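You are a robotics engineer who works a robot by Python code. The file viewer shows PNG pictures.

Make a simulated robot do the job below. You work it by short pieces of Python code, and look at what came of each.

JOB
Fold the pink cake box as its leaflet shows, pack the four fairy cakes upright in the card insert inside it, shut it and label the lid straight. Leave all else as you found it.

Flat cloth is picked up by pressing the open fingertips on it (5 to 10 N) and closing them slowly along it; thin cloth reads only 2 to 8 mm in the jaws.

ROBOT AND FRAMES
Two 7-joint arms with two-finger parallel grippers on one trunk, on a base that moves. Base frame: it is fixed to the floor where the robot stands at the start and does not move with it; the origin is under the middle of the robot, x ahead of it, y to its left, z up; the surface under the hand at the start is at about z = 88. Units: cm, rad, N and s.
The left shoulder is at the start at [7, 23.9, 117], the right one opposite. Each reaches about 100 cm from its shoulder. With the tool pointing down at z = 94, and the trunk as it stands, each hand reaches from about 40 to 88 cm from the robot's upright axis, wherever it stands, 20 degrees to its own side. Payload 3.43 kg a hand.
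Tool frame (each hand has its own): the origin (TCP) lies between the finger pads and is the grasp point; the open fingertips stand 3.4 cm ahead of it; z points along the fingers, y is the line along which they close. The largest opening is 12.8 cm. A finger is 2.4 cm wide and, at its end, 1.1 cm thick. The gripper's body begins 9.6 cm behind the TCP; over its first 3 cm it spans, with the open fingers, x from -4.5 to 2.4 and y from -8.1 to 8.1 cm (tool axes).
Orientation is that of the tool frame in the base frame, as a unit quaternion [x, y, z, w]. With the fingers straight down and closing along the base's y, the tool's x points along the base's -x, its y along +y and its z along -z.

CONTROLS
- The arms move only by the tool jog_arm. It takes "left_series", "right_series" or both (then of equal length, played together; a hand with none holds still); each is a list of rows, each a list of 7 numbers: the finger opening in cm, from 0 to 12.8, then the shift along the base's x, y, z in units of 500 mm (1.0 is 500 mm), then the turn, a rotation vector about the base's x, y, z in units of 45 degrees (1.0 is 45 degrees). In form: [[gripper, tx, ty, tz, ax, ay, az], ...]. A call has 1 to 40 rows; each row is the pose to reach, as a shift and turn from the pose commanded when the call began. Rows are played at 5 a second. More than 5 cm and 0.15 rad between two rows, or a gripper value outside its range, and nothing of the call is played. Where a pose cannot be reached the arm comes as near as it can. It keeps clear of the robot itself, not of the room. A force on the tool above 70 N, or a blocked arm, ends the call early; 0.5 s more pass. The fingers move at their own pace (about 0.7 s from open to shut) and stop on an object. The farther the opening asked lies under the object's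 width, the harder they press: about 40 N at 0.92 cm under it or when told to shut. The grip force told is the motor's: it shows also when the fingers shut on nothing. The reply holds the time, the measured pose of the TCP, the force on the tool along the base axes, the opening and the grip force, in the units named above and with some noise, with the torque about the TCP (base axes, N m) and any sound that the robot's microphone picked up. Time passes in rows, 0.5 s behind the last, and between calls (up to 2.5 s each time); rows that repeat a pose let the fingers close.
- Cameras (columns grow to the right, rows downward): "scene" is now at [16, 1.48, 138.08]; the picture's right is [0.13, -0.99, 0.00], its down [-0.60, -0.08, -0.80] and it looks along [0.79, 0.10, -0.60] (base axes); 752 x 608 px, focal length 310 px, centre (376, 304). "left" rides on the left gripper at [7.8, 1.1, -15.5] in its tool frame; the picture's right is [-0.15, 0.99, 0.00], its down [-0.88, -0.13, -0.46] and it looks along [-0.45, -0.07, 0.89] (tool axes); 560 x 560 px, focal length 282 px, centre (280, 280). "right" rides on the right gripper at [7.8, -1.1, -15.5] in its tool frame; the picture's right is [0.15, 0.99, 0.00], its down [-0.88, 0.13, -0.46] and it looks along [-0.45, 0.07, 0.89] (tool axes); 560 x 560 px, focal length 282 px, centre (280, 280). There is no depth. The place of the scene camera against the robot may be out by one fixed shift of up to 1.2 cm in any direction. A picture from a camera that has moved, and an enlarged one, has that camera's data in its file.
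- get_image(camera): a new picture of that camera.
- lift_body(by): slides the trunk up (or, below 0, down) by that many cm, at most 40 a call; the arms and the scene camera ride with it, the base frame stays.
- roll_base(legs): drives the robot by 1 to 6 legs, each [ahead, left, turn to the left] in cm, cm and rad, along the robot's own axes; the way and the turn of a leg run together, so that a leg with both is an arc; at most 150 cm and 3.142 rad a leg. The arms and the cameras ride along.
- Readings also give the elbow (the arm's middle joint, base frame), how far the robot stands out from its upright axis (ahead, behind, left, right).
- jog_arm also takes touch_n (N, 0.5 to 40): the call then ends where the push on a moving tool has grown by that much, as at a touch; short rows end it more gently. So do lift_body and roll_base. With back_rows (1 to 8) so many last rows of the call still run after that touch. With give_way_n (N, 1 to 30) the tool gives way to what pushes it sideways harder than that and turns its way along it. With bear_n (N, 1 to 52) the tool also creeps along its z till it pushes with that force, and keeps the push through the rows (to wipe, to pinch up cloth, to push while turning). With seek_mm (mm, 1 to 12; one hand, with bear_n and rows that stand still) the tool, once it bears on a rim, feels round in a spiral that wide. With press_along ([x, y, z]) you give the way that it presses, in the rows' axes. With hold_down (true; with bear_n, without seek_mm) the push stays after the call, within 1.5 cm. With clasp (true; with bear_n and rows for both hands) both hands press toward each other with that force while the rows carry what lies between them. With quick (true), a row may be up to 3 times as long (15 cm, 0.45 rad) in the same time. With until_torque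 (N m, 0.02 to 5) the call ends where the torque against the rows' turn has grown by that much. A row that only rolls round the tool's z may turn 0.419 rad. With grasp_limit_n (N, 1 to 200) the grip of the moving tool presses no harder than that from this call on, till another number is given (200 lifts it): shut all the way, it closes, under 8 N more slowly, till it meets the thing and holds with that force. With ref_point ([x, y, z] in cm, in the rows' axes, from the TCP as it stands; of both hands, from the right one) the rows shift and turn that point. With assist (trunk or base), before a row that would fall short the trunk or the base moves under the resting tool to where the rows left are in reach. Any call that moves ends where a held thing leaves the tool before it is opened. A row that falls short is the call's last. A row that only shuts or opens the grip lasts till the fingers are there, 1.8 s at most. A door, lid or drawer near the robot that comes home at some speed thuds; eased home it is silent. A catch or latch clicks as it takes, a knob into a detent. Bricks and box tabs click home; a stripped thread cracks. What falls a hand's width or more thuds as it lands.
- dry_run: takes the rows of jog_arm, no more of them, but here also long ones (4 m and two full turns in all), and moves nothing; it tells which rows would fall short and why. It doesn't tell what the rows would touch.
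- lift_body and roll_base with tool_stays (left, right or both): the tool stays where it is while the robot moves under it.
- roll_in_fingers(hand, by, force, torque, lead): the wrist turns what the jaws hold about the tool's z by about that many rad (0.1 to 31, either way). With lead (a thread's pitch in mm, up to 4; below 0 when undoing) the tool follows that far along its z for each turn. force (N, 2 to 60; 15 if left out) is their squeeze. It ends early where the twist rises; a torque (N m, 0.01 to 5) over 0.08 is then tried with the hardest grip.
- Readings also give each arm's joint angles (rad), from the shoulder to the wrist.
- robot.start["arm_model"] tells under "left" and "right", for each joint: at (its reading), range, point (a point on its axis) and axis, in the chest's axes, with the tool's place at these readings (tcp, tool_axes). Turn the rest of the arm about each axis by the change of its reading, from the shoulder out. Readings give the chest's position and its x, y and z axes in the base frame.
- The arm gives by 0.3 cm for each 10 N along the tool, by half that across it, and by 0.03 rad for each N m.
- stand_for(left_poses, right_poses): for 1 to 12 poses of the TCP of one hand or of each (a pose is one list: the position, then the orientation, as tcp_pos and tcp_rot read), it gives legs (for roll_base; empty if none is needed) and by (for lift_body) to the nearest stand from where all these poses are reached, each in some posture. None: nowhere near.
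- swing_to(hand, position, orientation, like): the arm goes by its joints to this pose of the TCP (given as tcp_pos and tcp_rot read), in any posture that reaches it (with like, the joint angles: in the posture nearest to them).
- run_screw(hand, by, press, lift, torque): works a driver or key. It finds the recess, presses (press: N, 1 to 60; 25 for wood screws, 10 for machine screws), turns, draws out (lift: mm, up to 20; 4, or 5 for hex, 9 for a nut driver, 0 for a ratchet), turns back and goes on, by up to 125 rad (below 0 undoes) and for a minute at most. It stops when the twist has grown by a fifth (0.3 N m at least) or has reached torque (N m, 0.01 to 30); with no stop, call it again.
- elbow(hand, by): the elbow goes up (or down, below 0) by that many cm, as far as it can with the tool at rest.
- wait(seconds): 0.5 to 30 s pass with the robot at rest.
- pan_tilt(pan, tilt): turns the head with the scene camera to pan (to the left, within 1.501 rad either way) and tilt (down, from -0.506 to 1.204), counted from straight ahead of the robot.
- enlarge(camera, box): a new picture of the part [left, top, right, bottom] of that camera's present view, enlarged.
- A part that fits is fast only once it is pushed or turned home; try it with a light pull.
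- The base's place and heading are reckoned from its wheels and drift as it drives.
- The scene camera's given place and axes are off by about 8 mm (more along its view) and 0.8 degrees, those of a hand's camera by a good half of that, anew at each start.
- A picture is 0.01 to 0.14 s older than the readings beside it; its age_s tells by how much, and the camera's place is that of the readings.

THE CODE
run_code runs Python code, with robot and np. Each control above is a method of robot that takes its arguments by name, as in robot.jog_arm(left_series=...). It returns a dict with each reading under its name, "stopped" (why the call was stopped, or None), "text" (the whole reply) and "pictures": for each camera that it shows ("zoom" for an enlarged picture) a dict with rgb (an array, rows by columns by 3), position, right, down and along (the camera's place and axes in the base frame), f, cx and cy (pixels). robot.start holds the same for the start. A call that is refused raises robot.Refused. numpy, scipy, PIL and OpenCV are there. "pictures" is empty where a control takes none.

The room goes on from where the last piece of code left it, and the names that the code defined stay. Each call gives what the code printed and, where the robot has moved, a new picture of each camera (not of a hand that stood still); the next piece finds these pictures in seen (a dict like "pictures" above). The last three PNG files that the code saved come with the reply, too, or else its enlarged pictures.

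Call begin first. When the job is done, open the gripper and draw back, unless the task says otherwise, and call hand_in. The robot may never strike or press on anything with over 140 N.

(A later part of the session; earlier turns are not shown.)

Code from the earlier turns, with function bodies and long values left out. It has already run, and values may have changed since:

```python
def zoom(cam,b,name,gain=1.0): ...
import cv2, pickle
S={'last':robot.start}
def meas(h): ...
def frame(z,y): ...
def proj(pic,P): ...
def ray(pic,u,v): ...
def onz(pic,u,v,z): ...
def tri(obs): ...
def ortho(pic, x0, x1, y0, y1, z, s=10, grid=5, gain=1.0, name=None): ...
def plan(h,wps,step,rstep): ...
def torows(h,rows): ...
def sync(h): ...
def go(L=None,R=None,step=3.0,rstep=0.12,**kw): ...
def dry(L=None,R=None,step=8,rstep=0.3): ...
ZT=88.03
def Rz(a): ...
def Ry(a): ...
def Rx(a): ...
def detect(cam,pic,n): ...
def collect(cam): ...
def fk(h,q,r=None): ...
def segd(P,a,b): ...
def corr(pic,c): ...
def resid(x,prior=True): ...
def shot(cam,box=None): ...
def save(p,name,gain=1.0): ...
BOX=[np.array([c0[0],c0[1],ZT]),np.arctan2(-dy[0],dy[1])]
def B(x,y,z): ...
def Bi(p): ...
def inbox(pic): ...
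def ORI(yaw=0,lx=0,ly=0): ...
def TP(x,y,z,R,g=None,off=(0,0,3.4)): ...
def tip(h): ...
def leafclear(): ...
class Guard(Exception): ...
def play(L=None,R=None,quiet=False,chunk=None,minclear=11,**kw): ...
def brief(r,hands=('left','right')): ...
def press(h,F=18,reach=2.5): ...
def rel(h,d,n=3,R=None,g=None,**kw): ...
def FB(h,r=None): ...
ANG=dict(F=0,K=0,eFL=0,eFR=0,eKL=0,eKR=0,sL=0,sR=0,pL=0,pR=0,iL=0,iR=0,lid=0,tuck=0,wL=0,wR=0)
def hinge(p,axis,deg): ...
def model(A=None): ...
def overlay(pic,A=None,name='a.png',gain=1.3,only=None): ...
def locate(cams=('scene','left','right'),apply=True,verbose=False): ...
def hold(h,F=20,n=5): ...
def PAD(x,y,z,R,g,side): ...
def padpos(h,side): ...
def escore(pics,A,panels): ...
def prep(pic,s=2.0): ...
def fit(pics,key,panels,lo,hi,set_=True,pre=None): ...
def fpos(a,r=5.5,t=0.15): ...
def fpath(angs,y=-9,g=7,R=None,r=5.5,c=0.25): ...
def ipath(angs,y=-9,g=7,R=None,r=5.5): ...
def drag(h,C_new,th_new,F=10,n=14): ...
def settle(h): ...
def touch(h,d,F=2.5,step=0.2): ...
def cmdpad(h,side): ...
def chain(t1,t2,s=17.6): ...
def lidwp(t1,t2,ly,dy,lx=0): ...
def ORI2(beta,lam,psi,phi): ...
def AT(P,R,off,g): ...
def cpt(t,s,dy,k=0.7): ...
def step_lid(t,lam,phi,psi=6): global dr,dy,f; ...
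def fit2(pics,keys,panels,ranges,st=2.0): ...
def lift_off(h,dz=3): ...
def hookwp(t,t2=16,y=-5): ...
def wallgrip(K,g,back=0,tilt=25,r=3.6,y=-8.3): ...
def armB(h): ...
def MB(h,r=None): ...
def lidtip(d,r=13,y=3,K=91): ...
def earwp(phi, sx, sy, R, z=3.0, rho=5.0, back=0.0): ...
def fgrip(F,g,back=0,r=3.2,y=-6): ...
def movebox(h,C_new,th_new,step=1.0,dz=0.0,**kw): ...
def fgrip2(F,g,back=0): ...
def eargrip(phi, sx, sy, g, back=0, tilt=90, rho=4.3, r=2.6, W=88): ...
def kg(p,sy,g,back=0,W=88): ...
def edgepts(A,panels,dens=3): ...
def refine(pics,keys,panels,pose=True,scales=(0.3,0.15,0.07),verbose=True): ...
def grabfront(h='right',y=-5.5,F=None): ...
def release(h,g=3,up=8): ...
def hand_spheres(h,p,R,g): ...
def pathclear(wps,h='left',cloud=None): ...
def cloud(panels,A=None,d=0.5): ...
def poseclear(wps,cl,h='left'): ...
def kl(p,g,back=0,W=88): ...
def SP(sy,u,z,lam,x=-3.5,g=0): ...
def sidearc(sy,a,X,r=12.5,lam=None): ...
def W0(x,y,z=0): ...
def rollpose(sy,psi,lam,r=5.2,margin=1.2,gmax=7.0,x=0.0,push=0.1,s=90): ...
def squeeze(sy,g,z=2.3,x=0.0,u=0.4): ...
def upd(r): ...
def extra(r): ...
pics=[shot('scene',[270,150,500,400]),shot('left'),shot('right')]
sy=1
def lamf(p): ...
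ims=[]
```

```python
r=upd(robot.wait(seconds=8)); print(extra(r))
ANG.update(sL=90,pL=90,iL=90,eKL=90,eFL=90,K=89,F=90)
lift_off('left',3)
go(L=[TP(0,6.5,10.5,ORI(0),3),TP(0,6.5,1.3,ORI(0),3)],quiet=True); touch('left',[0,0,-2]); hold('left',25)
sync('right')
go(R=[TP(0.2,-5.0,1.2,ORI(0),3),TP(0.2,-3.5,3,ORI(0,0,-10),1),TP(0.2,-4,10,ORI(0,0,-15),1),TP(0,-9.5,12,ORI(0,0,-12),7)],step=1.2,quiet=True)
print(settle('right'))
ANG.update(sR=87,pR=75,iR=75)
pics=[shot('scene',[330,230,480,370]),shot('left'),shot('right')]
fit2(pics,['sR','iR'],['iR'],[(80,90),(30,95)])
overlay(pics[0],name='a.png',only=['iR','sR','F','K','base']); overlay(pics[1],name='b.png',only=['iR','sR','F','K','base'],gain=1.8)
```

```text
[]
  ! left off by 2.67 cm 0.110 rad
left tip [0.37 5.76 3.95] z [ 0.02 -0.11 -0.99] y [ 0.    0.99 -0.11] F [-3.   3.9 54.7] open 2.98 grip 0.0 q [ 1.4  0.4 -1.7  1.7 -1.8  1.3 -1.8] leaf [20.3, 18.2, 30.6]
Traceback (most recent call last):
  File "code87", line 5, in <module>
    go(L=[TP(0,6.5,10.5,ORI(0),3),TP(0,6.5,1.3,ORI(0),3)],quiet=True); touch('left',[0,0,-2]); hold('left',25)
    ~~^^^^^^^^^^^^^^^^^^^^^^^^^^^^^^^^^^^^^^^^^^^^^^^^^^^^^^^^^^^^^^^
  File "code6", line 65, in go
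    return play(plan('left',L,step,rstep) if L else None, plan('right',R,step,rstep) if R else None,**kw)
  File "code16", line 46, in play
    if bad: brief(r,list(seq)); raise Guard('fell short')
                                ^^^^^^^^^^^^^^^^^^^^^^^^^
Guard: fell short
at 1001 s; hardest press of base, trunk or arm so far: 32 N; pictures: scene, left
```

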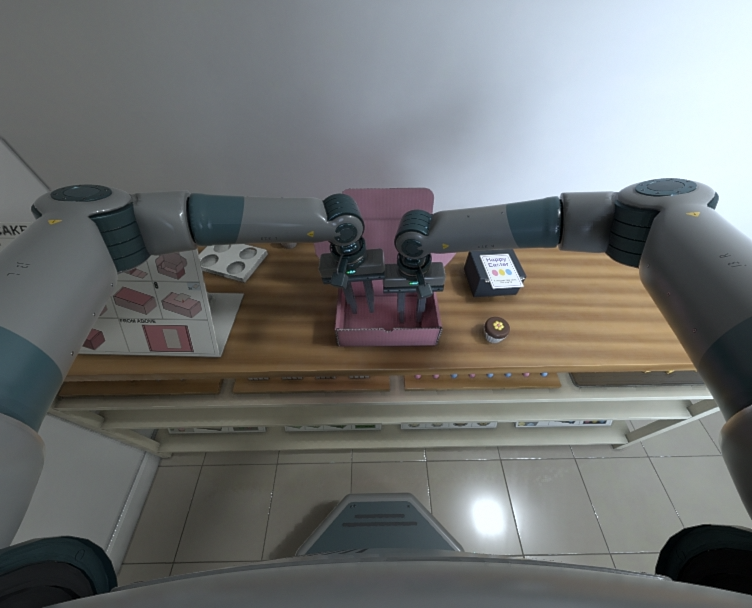

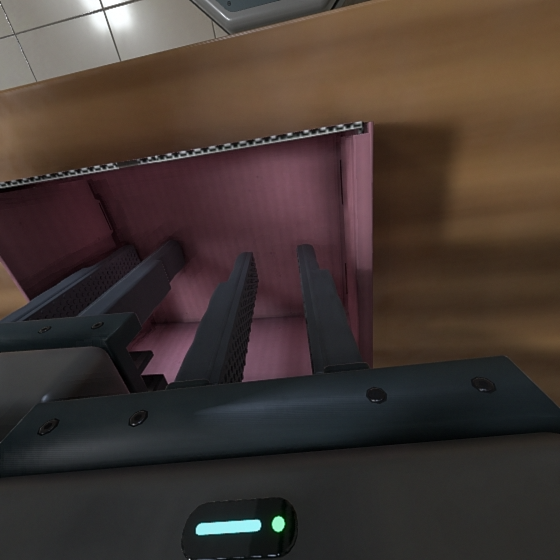

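```python
r=upd(robot.jog_arm(left_series=[[3,0,0,0.05,0,0,0],[3,0,0,0.12,0,0,0],[3,0,0,0.18,0,0,0],[3,0,0,0.22,0,0,0],[3,0,0,0.22,0,0,0]])); print(extra(r)); brief(r); settle('left')
def hh(pl,pr):
    A,ra=hand_spheres('left',*pl); Bq,rb=hand_spheres('right',*pr)
    return (np.linalg.norm(A[:,None]-Bq[None],axis=2)-ra[:,None]-rb[None]).min()
_play=play
def play(L=None,R=None,minhh=0.3,**kw):
    n=max(len(L or []),len(R or []))
    curL=(*meas('left'),S['last']['left_opening']); curR=(*meas('right'),S['last']['right_opening'])
    d0=hh(curL,curR)
    for i in range(n):
        a=L[min(i,len(L)-1)] if L else curL; b=R[min(i,len(R)-1)] if R else curR
        d=hh(a,b)
        if d<minhh and d<d0-0.1: raise Guard('hands would come within %.1f cm (row %d); nothing moved'%(d,i))
    return _play(L,R,**kw)
print(hh((*meas('left'),3),(*meas('right'),3)), hh(TP(0,6.5,1.3,ORI(0),3),TP(0.2,-5.8,0.3,ORI(0),3)), hh(TP(0,6.5,0.3,ORI(0),3),TP(0,-11,2.3,ORI(0),3)))
print(S['last']['text'][-300:])
```

```text
[]
left tip [ 0.02  6.3  12.29] z [-0. -0. -1.] y [-0.  1. -0.] F [-0.7  0.2  0.2] open 2.98 grip 0.0 q [ 1.5  0.4 -1.7  1.7 -1.6  1.4 -1.8] leaf [23.0, 22.0, 32.2]
right tip [ 0.14 -5.7   0.3 ] z [ 0. -0. -1.] y [ 0.  1. -0.] F [-1.2 -2.  25.3] open 3.02 grip 0.1 q [ 1.4  0.4 -1.8  1.7 -1.8  1.3 -1.8] 
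-1.7810361164010642 -3.6436141347152184 1.3344235926947854
-3.45, -23.04, 0.088]
stands out: [62.9, 29.9, 42.8, 45.8]
chest position: [-3.23, -22.99, 135.06]
chest axes: [[0.9957, 0.0921, -0.0023], [-0.0921, 0.9957, 0.0], [0.0023, 0.0003, 1.0]]
head pan, tilt: [0.0, 0.918]
hardest press of base, trunk or arm so far: 32 N
stops so far: 1, the hardest at 85 N
at 1004 s; hardest press of base, trunk or arm so far: 32 N; pictures: scene, left
```

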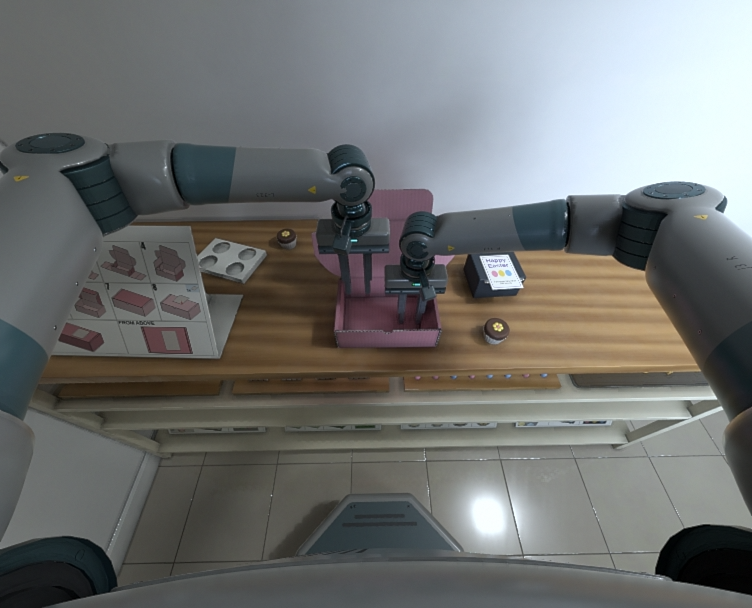

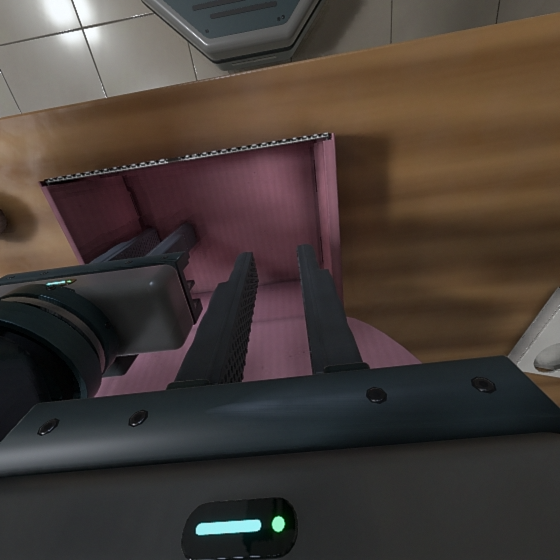

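```python
import inspect
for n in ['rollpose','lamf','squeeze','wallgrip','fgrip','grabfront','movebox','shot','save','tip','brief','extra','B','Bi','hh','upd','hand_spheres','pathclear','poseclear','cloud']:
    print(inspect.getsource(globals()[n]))
print(W0)
for c in ['scene','left','right']:
    save(shot(c),c+'.png')
```

```text
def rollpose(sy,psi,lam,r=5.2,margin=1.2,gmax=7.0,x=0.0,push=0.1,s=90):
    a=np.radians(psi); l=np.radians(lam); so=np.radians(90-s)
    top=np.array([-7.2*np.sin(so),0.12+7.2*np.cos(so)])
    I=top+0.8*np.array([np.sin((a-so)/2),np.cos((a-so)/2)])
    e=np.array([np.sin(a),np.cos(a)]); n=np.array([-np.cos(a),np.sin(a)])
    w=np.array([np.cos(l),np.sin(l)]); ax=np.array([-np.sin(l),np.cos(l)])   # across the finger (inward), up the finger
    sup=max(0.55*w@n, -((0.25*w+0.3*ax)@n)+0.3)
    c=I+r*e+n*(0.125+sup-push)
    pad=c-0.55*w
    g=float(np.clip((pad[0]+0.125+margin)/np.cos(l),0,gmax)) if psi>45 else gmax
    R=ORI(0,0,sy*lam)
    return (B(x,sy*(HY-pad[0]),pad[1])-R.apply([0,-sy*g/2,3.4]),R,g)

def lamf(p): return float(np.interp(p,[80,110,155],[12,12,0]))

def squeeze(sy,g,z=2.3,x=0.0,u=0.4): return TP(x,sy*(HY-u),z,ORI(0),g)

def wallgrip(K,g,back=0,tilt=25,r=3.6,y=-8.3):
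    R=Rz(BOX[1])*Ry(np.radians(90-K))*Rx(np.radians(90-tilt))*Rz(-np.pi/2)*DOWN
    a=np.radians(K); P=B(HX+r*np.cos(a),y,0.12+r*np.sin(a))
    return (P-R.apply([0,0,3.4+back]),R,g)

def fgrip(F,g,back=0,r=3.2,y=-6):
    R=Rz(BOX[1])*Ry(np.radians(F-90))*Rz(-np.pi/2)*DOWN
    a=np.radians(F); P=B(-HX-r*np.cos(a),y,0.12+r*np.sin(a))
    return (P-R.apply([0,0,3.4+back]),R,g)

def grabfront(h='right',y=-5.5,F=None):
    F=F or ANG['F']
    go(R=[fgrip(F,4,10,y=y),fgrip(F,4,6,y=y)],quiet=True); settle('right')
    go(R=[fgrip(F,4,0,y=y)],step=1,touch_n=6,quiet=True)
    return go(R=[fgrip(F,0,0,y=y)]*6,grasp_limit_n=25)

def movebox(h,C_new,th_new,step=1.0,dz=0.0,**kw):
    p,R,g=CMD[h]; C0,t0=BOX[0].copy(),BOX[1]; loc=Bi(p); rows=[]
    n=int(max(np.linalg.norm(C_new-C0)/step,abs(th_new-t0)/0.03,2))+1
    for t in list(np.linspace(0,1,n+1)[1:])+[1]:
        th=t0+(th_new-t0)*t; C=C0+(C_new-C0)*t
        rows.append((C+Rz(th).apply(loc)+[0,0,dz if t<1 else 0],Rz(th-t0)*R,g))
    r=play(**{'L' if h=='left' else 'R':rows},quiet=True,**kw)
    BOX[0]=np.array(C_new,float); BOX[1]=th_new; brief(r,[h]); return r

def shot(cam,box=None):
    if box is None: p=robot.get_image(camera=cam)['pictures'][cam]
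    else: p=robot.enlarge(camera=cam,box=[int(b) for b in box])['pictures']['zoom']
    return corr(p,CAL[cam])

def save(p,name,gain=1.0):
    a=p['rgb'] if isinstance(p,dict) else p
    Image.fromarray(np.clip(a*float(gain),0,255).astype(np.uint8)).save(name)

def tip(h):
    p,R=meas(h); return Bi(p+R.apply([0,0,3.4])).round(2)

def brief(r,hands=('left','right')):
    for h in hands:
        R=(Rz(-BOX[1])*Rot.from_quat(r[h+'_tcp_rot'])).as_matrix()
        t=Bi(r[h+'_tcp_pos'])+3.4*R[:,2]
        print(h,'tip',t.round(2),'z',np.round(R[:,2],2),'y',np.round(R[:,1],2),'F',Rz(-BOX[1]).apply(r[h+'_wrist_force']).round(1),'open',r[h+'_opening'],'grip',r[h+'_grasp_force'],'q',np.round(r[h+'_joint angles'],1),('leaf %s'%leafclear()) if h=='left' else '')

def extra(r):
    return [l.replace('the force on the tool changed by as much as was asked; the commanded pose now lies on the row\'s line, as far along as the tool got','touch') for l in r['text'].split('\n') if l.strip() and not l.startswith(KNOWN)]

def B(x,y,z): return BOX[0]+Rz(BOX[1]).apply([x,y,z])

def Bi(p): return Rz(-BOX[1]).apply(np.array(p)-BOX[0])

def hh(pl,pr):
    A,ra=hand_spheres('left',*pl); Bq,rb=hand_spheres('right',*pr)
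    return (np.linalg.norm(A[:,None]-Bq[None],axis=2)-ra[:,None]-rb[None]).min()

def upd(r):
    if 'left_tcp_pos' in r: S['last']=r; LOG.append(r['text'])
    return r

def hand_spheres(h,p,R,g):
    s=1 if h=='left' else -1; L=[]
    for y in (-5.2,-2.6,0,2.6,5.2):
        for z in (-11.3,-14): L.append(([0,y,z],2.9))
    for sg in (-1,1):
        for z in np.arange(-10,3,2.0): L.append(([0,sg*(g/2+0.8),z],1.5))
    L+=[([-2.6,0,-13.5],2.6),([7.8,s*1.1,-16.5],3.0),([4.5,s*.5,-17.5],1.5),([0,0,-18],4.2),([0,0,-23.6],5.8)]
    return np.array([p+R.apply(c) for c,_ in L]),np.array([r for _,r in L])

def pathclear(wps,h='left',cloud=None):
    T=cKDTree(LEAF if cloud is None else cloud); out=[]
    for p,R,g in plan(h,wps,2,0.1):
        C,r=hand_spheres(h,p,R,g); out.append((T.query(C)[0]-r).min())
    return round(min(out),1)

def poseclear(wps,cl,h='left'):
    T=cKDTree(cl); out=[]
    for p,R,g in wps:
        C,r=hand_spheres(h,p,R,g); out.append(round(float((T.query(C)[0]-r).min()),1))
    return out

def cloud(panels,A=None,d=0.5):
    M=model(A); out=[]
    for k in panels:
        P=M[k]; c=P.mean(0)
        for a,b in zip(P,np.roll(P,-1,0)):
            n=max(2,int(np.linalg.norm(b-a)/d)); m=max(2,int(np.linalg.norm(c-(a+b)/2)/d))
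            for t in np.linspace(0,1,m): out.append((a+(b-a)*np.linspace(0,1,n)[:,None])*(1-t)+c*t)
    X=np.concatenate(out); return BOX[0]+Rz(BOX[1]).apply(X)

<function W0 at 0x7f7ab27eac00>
at 1004 s; hardest press of base, trunk or arm so far: 32 N; pictures: scene.png, left.png, right.png
```

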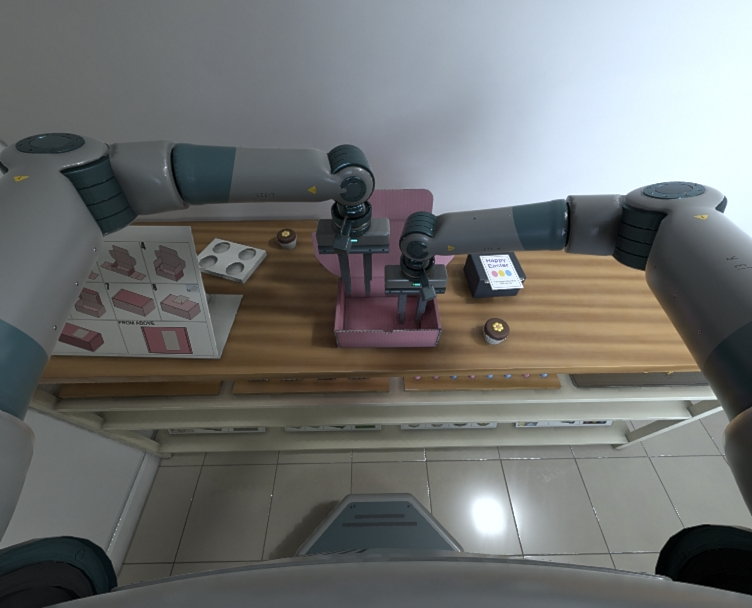

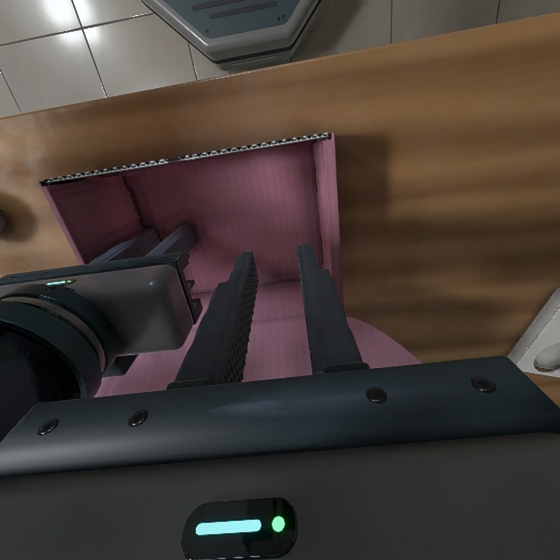

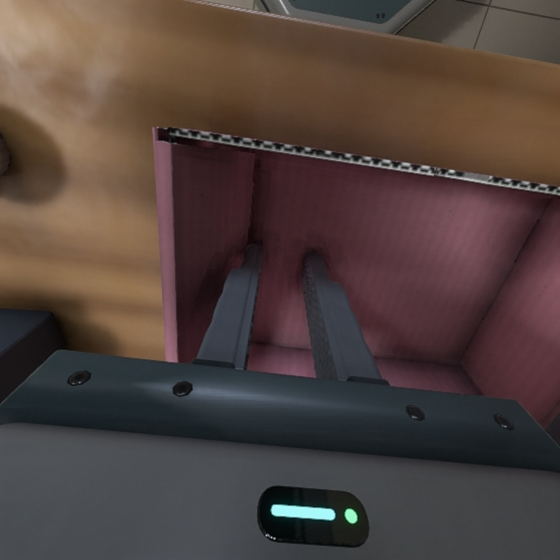

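```python
r=go(L=[TP(0,13,15,ORI(0),3)],quiet=True); brief(r)
lift_off('right',3)
r=go(R=[TP(0,-5.5,10,ORI(0),3),TP(0,-10,12,ORI(0),6)],quiet=True); brief(r)
save(shot('right'),'right.png',1.3)
```

```text
left tip [-0.22 13.16 14.96] z [-0. -0. -1.] y [-0.  1. -0.] F [ 0.6 -0.1 -0.2] open 2.98 grip 0.1 q [ 1.6  0.5 -1.7  1.8 -1.6  1.5 -1.8] leaf [25.9, 22.5, 25.5]
right tip [ 0.14 -5.7   0.3 ] z [ 0. -0. -1.] y [ 0.  1. -0.] F [-1.9 -1.4 26.5] open 3.02 grip 0.0 q [ 1.4  0.4 -1.8  1.7 -1.8  1.3 -1.8] 
left tip [ 0.09 13.06 14.99] z [ 0. -0. -1.] y [-0.  1. -0.] F [-0.6  0.6  1.2] open 2.98 grip 0.0 q [ 1.6  0.5 -1.7  1.8 -1.6  1.5 -1.8] leaf [25.8, 22.5, 25.6]
right tip [ 0.13 -9.99 12.  ] z [ 0.  0. -1.] y [0. 1. 0.] F [-0.4  0.9  1. ] open 5.99 grip 0.1 q [ 1.5  0.5 -1.7  1.8 -1.7  1.4 -1.8]
at 1009 s; hardest press of base, trunk or arm so far: 32 N; pictures: scene, right, left, right.png
```

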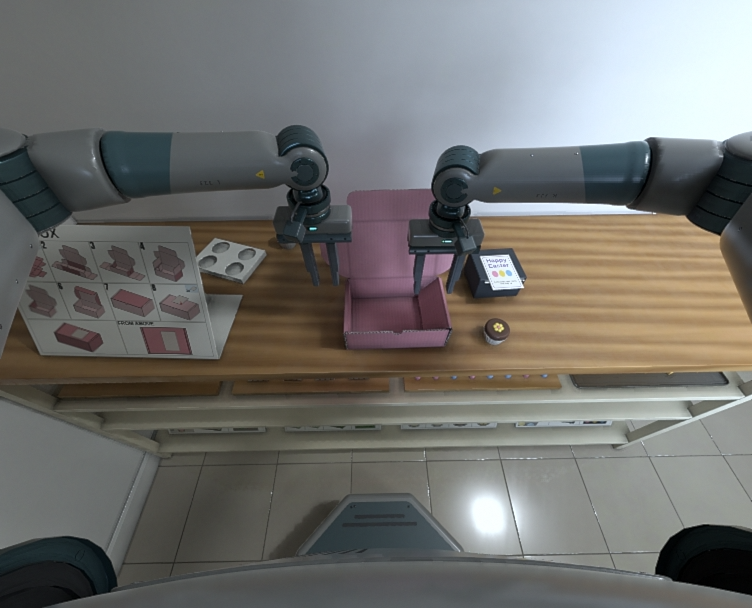

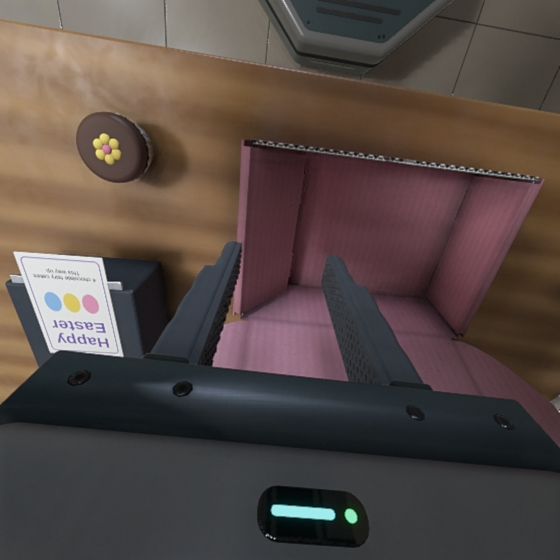

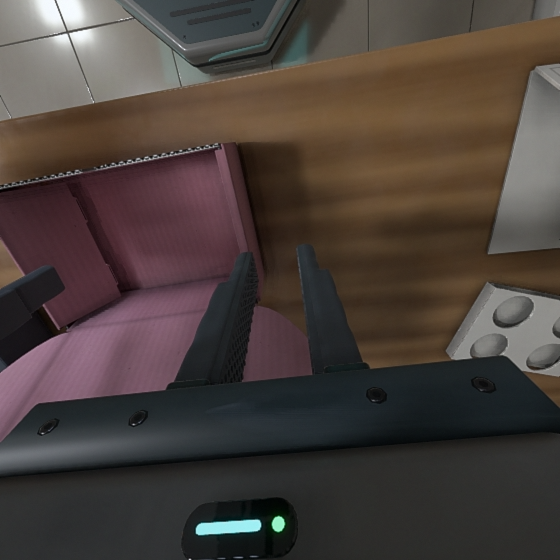

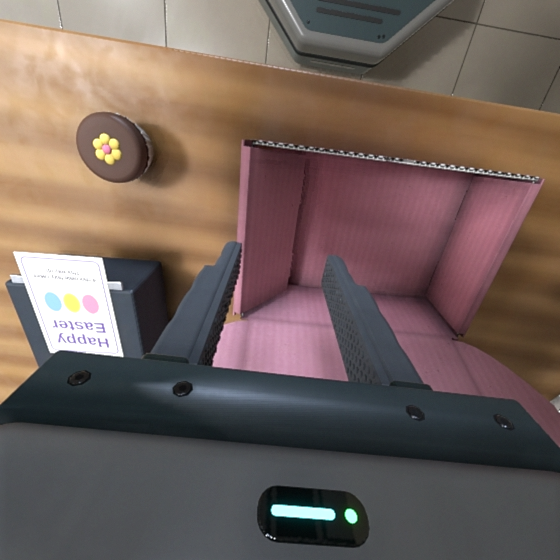

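```python
pr=shot('right'); pl=shot('left')
for p,pts in ((pr,[(243,141),(544,181),(232,315),(462,340)]),(pl,[(236,143),(264,275)])):
    print([Bi(onz(p,u,v,ZT+7.4)).round(2) for u,v in pts])
```

```text
[array([ -7.35, -14.07,   7.4 ]), array([-7.95,  9.66,  7.4 ]), array([  8.13, -13.81,   7.4 ]), array([7.83, 9.97, 7.4 ])]
[array([-7.94, 10.84,  7.4 ]), array([ 4.5 , 11.09,  7.4 ])]
at 1009 s; hardest press of base, trunk or arm so far: 32 N; pictures: none, as the robot has not moved
```

```python
BOX[0]=B(0.1,-2.1,0); BOX[1]+=0.022
overlay(pr,name='a.png',only=['F','sL','sR','K']); overlay(pl,name='b.png',only=['F','sL','sR','K'])
print(Bi(pr['position']),Bi(pl['position']))
```

```text
[-8.08648643 -9.16799309 30.70057603] [-7.58042695 17.11112695 33.54744251]
at 1009 s; hardest press of base, trunk or arm so far: 32 N; pictures: a.png, b.png
```

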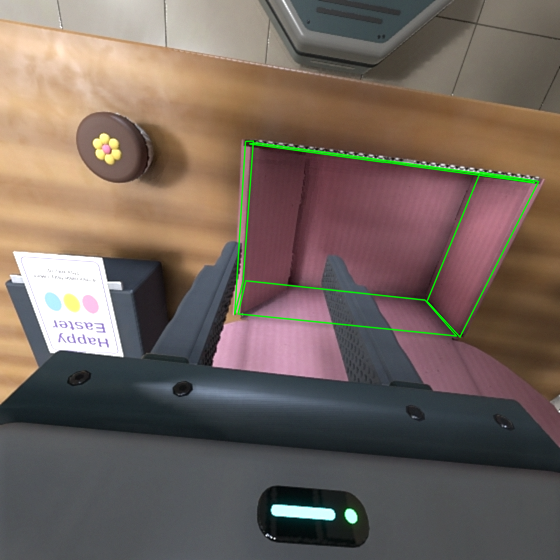

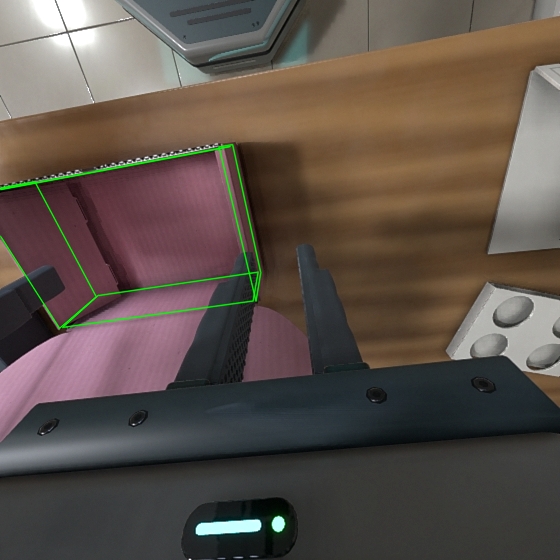

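```python
go(R=[TP(0,-10.0,10,ORI(0),5.5)],quiet=True)
go(L=[TP(0,7,12,ORI(0),3),TP(0,7,1.5,ORI(0),3)],quiet=True,touch_n=8); settle('left')
touch('left',[0,0,-2],F=4,step=.3); hold('left',25)
sy=-1
print([ (Bi(rollpose(sy,p,lamf(p),margin=.75)[0]).round(2),round(rollpose(sy,p,lamf(p),margin=.75)[2],2)) for p in (140,152,158,163)])
w=rollpose(sy,145,0,margin=.75)
r=go(R=[(w[0]+[0,0,5],w[1],w[2])],quiet=True,touch_n=10)
r=go(R=[w]+[rollpose(sy,p,0,margin=.75) for p in (152,158,163,163)],step=1,touch_n=14)
```

```text
| stopped in row 7 (left hand): touch
[]
left tip [-0.07  7.1   0.31] z [ 0. -0. -1.] y [ 0.  1. -0.] F [-0.8  1.7 26.9] open 2.99 grip 0.0 q [ 1.4  0.3 -1.8  1.6 -1.8  1.3 -1.8] leaf [18.3, 17.7, 33.7]
[(array([  0.  , -10.42,   7.1 ]), 4.79), (array([ -0.  , -10.62,   6.53]), 4.0), (array([ -0.  , -10.8 ,   6.25]), 3.55), (array([  0.  , -10.99,   6.03]), 3.16)]
right tip [ -0.11 -11.02   2.43] z [ 0.    0.01 -1.  ] y [0.   1.   0.01] F [-0.2  0.6  0.4] open 3.1 grip 0.2 q [ 1.4  0.6 -1.8  1.8 -1.8  1.3 -1.9]
at 1029 s; hardest press of base, trunk or arm so far: 32 N; pictures: scene, right, left
```

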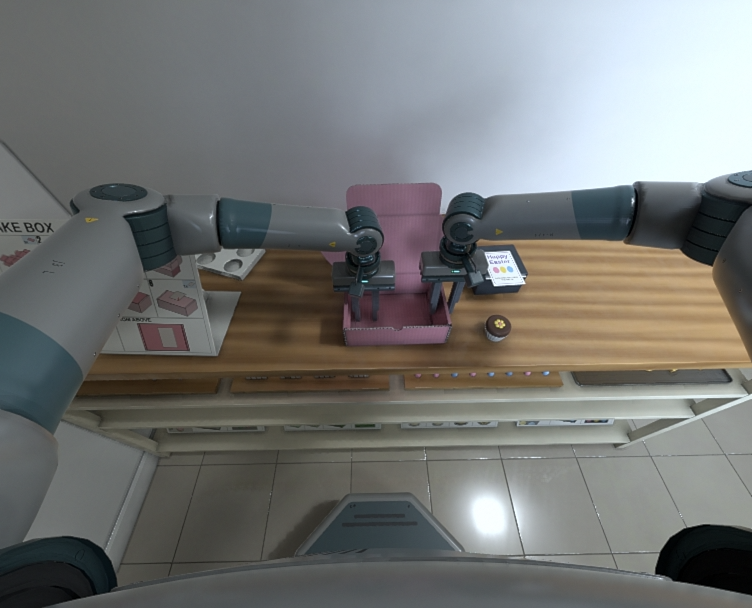

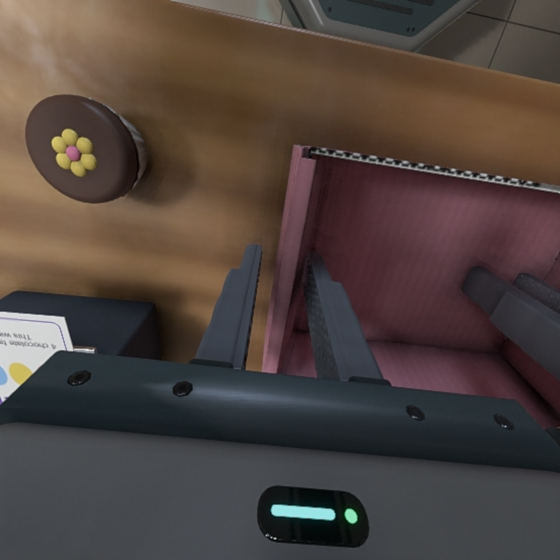

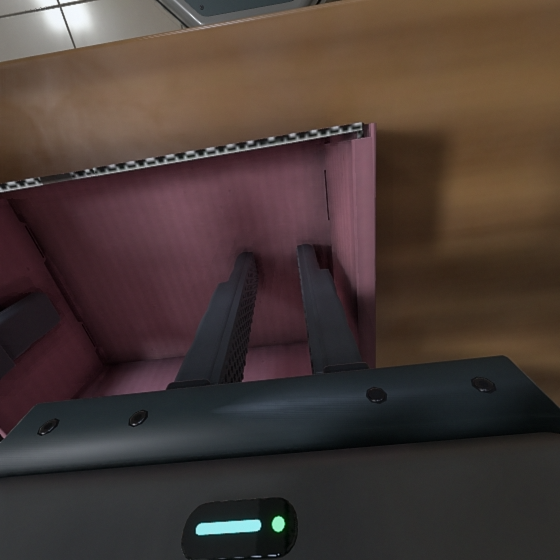

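```python
sy=-1
go(R=[squeeze(sy,3.0,z=2.9,u=.6)]*2,quiet=True)
for g,u in ((2.4,.75),(1.9,.8),(1.5,.65),(1.1,.55),(.75,.45),(.4,.4),(.2,.35)):
    r=go(R=[squeeze(sy,g,u=u,z=2.9)]*5,grasp_limit_n=22,quiet=True)
    print(g,u,tip('right'),r['right_opening'],r['right_grasp_force'],FB('right'),FB('left'))
```

```text
2.4 0.75 [ 1.000e-02 -1.092e+01  2.700e+00] 2.4 0.4 [-0.5  1.2  0.2] [-2.   2.  23.4]
1.9 0.8 [  0.1  -10.93   2.8 ] 1.89 1.0 [-0.4  0.3 -0.1] [-1.3  2.4 24. ]
1.5 0.65 [  0.1  -10.95   2.79] 1.58 1.5 [-1.3  3.6 -0.6] [-1.2  1.8 23.9]
1.1 0.55 [  0.09 -10.96   2.79] 1.14 3.1 [-0.   5.1 -0.4] [-1.   1.4 22.9]
0.75 0.45 [  0.04 -11.     2.71] 0.9 9.1 [ 0.7  4.8 -1.7] [-2.4  2.2 26.2]
0.4 0.4 [  0.04 -11.     2.71] 0.84 26.0 [0.8 7.2 0.6] [-1.9  0.6 25.5]
0.2 0.35 [  0.04 -11.01   2.71] 0.84 26.4 [-0.3  7.   0.5] [-1.6  0.4 26.3]
at 1038 s; hardest press of base, trunk or arm so far: 32 N; pictures: scene, right
```

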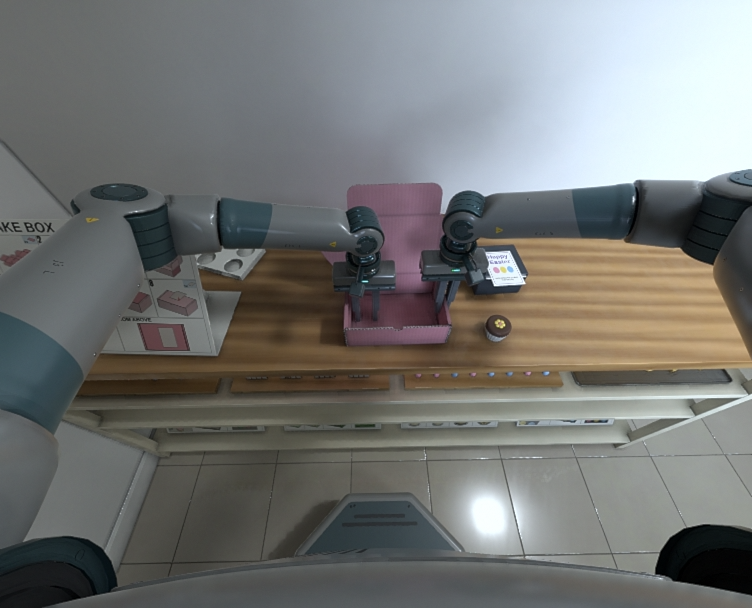

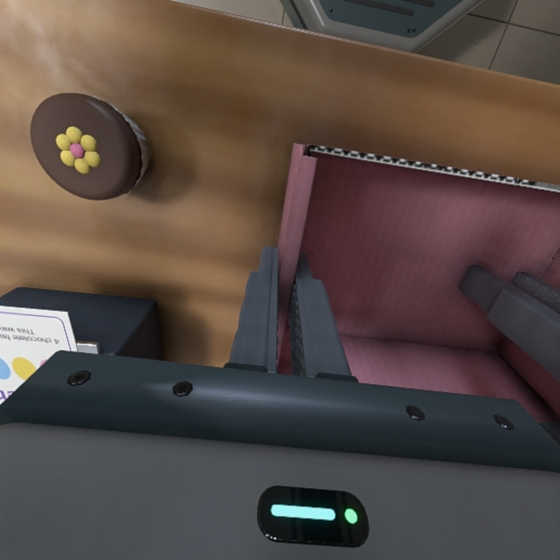

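```python
sy=-1
for z in (2.6,2.3,2.0):
    r=go(R=[squeeze(sy,.2,u=.45,z=z)]*4,quiet=True)
    print(z,tip('right'),r['right_opening'],r['right_grasp_force'],FB('right'),FB('left'))
    if FB('right')[2]>20: break
r=go(R=[squeeze(sy,0.2,u=.45,z=2.6),squeeze(sy,1.6,u=.5,z=2.8),squeeze(sy,2,u=.5,z=2.8),squeeze(sy,2,u=.5,z=8.7),squeeze(sy,0,u=.8,z=8.7),squeeze(sy,0,u=.8,z=8.3)],quiet=True)
r=touch('right',[0,0,-1.5],F=4,step=.3); brief(r,['right'])
```

```text
2.6 [  0.04 -11.01   2.71] 0.84 25.3 [2.5 6.5 6.1] [-1.5  0.6 26. ]
2.3 [  0.04 -11.01   2.71] 0.84 25.8 [-1.8  5.9 12.7] [ 0.3  0.3 25.8]
2.0 [  0.04 -11.01   2.71] 0.84 26.3 [-1.7  5.1 18.3] [ 1.   0.6 25. ]
  | stopped in row 3 (right hand): touch
right tip [  0.13 -10.97   7.88] z [ 0. -0. -1.] y [-0.  1. -0.] F [-1.4  0.3  1.1] open 0.0 grip 23.3 q [ 1.5  0.6 -1.8  1.8 -1.7  1.4 -1.9]
at 1044 s; hardest press of base, trunk or arm so far: 32 N; pictures: scene, right
```

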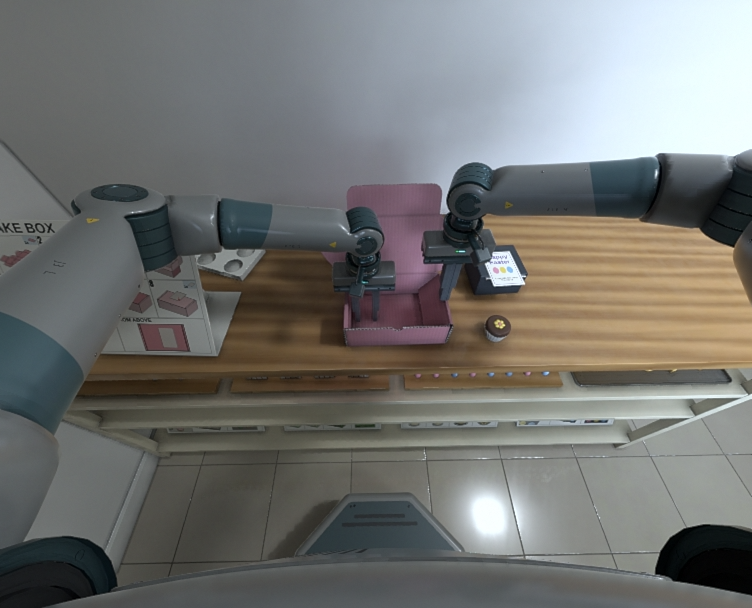

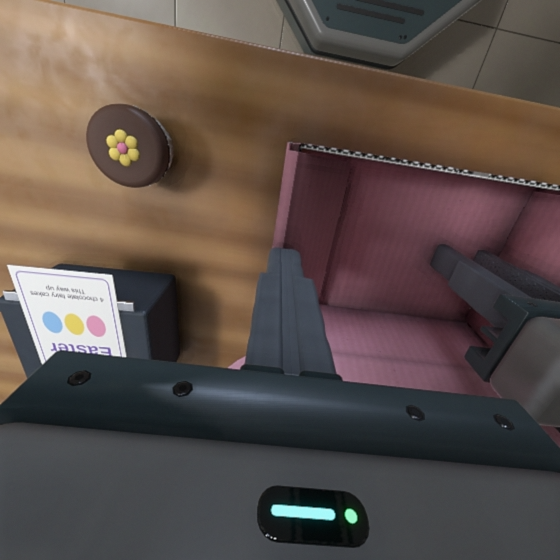

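```python
ims=[]
for z in (7.6,7.3,7.0,6.7):
    r=go(R=[squeeze(sy,0,u=.7,z=z)]*4,quiet=True)
    print(z,tip('right'),FB('right'),FB('left'))
    ims.append(cv2.resize(shot('left',(0,160,200,400))['rgb'],(400,480)))
    if FB('right')[2]>26: break
save(np.concatenate(ims,1),'a.png',1.8)
```

```text
7.6 [  0.1  -10.96   7.84] [ 2.4 -0.4  3.8] [-1.6  2.7 24.5]
7.3 [ -0.04 -10.92   7.77] [1.1 1.  9.8] [ 0.1  2.5 25.3]
7.0 [ -0.05 -10.84   7.65] [ 2.   1.3 12.7] [-0.3  1.6 25.5]
6.7 [ -0.11 -10.67   7.54] [-0.8  3.  15.7] [-0.5  0.2 24.3]
at 1048 s; hardest press of base, trunk or arm so far: 32 N; pictures: scene, right, a.png
```

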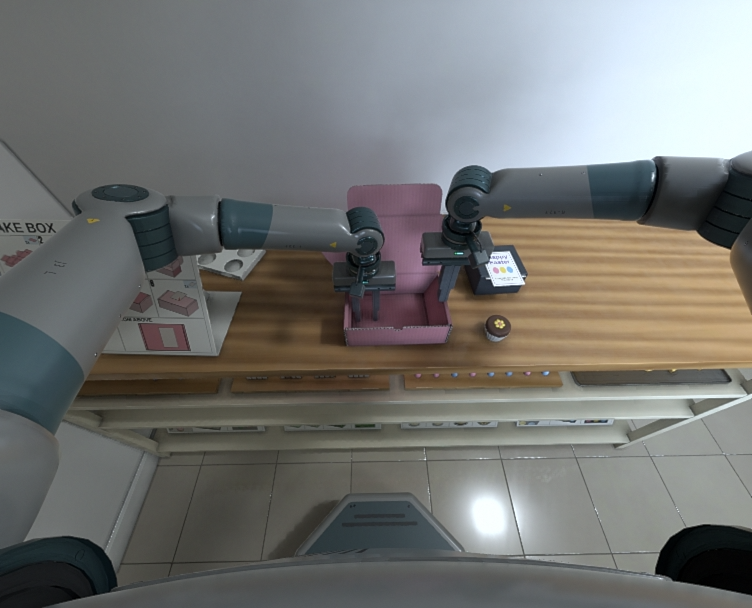

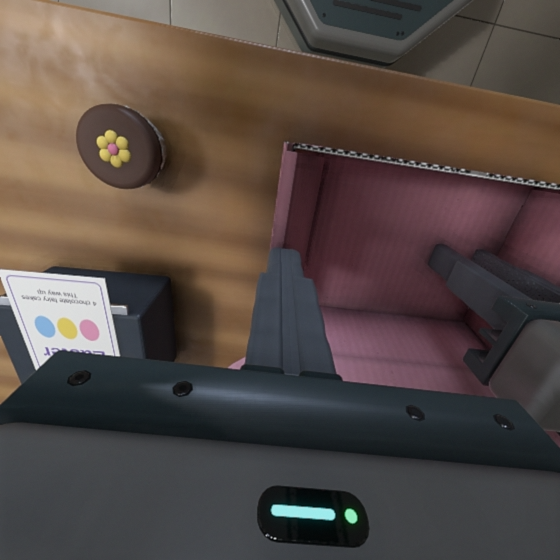

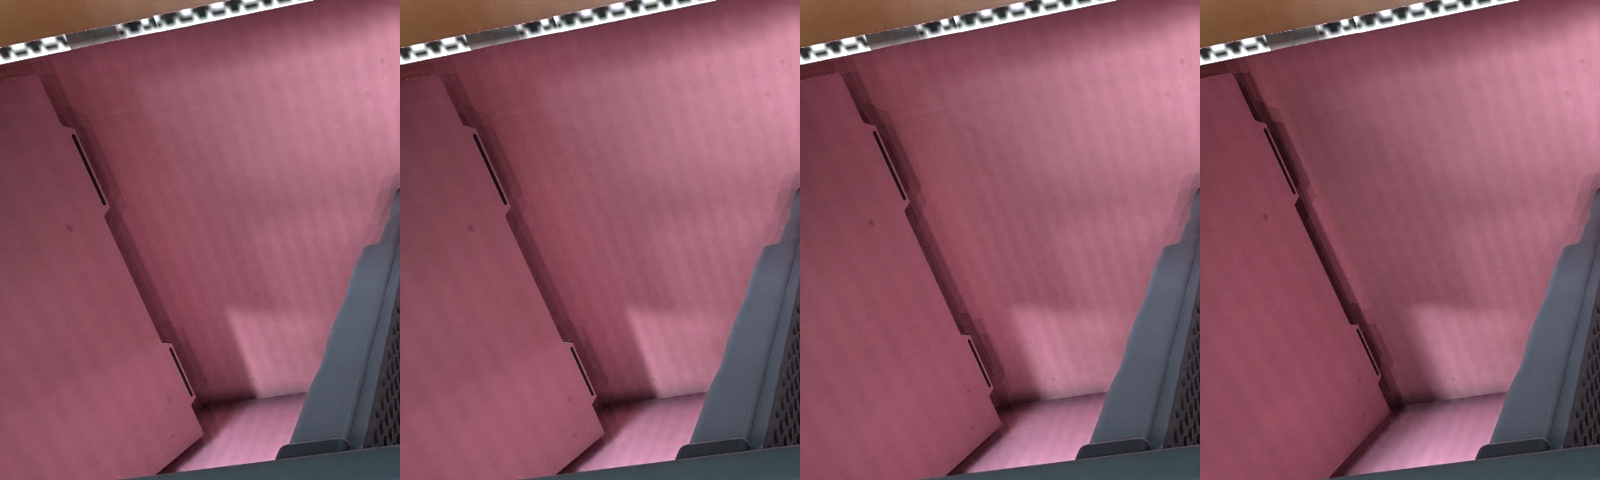

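```python
ims=[]
for u,z in ((.5,6.6),(.35,6.5),(.2,6.4)):
    r=go(R=[squeeze(sy,0,u=u,z=z)]*5,quiet=True)
    print(z,tip('right'),FB('right'),FB('left'))
    ims.append(cv2.resize(shot('left',(0,160,200,400))['rgb'],(400,480)))
    if FB('right')[2]>28: break
r=upd(robot.wait(seconds=10)); print(extra(r),tip('right'),FB('right'))
ims.append(cv2.resize(shot('left',(0,160,200,400))['rgb'],(400,480)))
save(np.concatenate(ims,1),'a.png',1.8)
```

```text
! right off by 1.04 cm 0.015 rad
6.6 [ -0.11 -10.66   7.5 ] [-1.4  8.1 17.7] [-0.  -1.1 23.7]
  ! right off by 1.32 cm 0.017 rad
6.5 [-1.000e-02 -1.064e+01  7.650e+00] [-1.4 11.1 17.5] [ 0.  -1.8 23.9]
  ! right off by 1.47 cm 0.021 rad
6.4 [ -0.   -10.66   7.65] [-0.7 11.9 21.3] [ 1.  -1.7 25.7]
[] [ 1.000e-02 -1.079e+01  7.560e+00] [-0.  11.8 21.8]
at 1061 s; hardest press of base, trunk or arm so far: 32 N; pictures: scene, a.png
```

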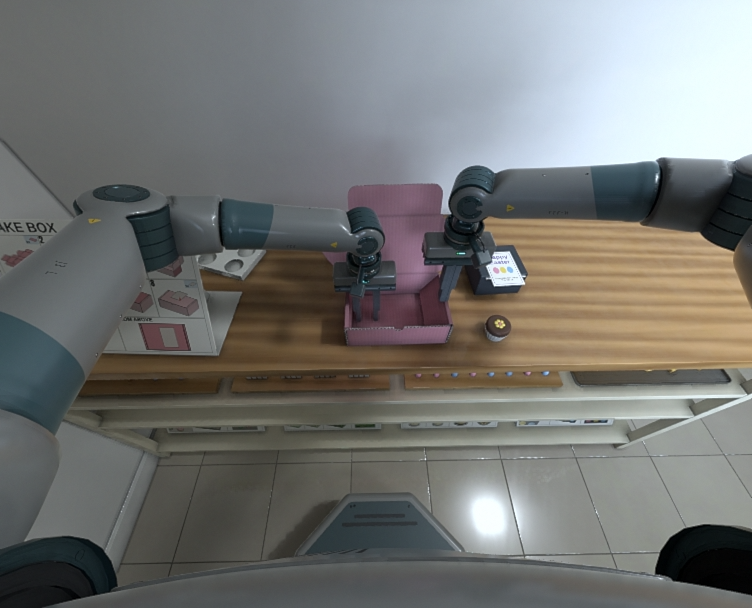

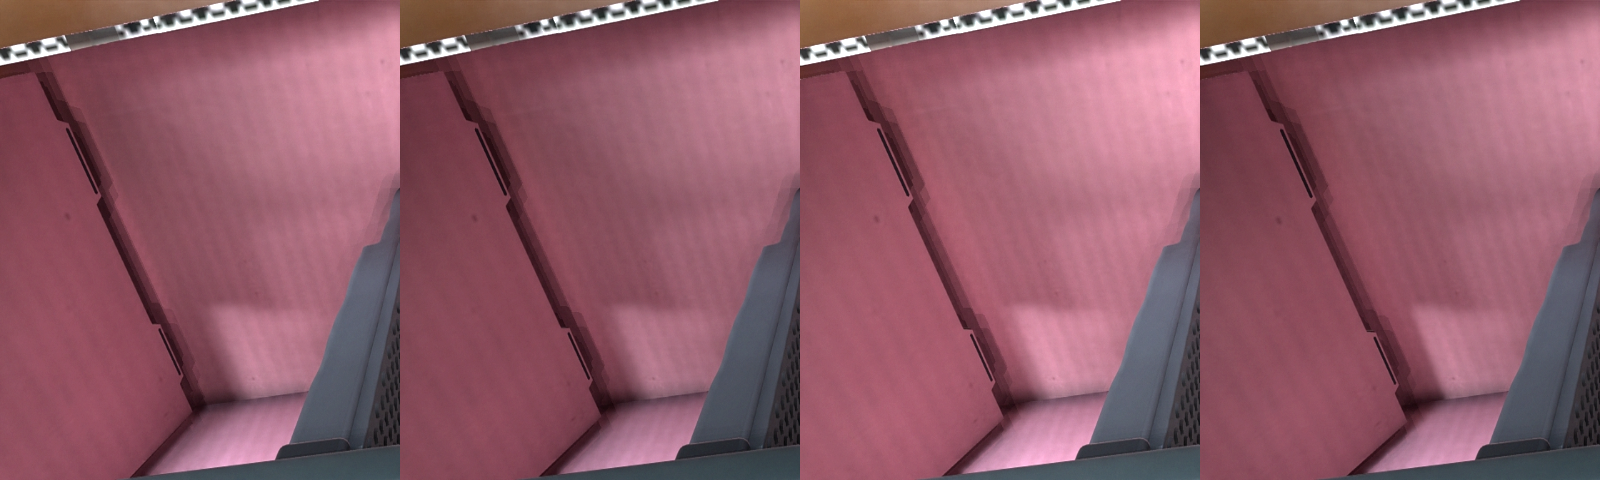

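```python
ims=[]
for u,z in ((.7,6.5),(.9,6.4),(1.0,6.2),(1.0,6.0)):
    r=go(R=[squeeze(sy,0,u=u,z=z)]*5,quiet=True)
    print(z,tip('right'),FB('right'),FB('left'))
    ims.append(cv2.resize(shot('left',(0,160,200,400))['rgb'],(400,480)))
    if FB('right')[2]>28 or 'click' in r['text']: break
save(np.concatenate(ims,1),'a.png',1.8)
```

```text
6.5 [ 1.000e-02 -1.071e+01  7.400e+00] [-1.1  3.2 18.4] [-0.7  0.6 26.9]
6.4 [  0.08 -10.5    7.34] [-1.8  2.2 20.2] [ 0.8  1.6 25.6]
  ! right off by 1.13 cm 0.010 rad
6.2 [  0.09 -10.5    7.31] [-1.4 -0.6 25.7] [ 0.6  0.  25.6]
  ! right off by 1.32 cm 0.009 rad
6.0 [  0.08 -10.49   7.3 ] [-2.2 -1.6 28.6] [ 0.2  0.7 25.8]
at 1065 s; hardest press of base, trunk or arm so far: 32 N; pictures: scene, a.png
```

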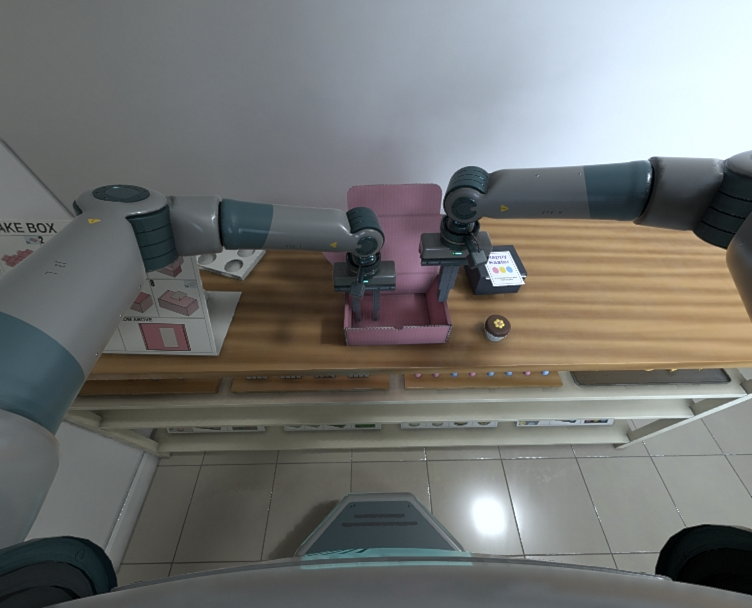

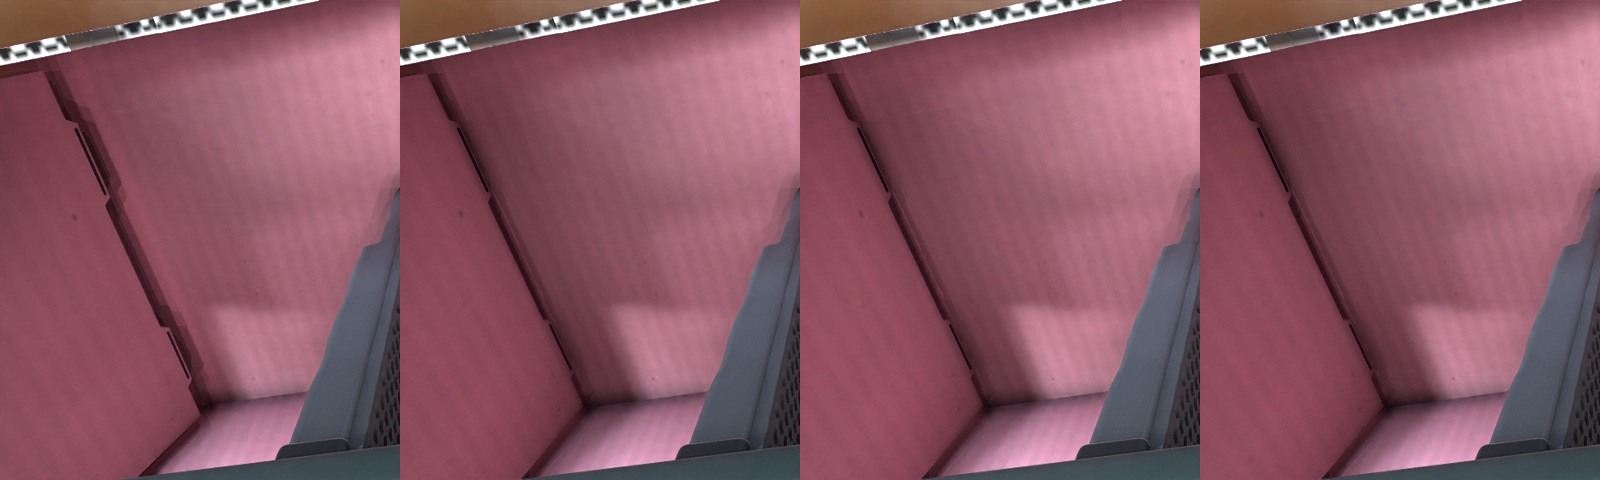

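```python
p=shot('left',(0,180,140,380)); save(p,'a.png',2.0)
q=shot('left')
print([Bi(onz(q,u,v,ZT+0.27)).round(2) for u,v in ((29,224),(44,256),(75,322),(87,346))])
save(shot('right',(230,130,400,340)),'b.png',1.8)
```

```text
[array([-5.42, -9.14,  0.27]), array([-3.1 , -9.37,  0.27]), array([ 2.59, -9.9 ,  0.27]), array([  5.06, -10.08,   0.27])]
at 1065 s; hardest press of base, trunk or arm so far: 32 N; pictures: a.png, b.png
```

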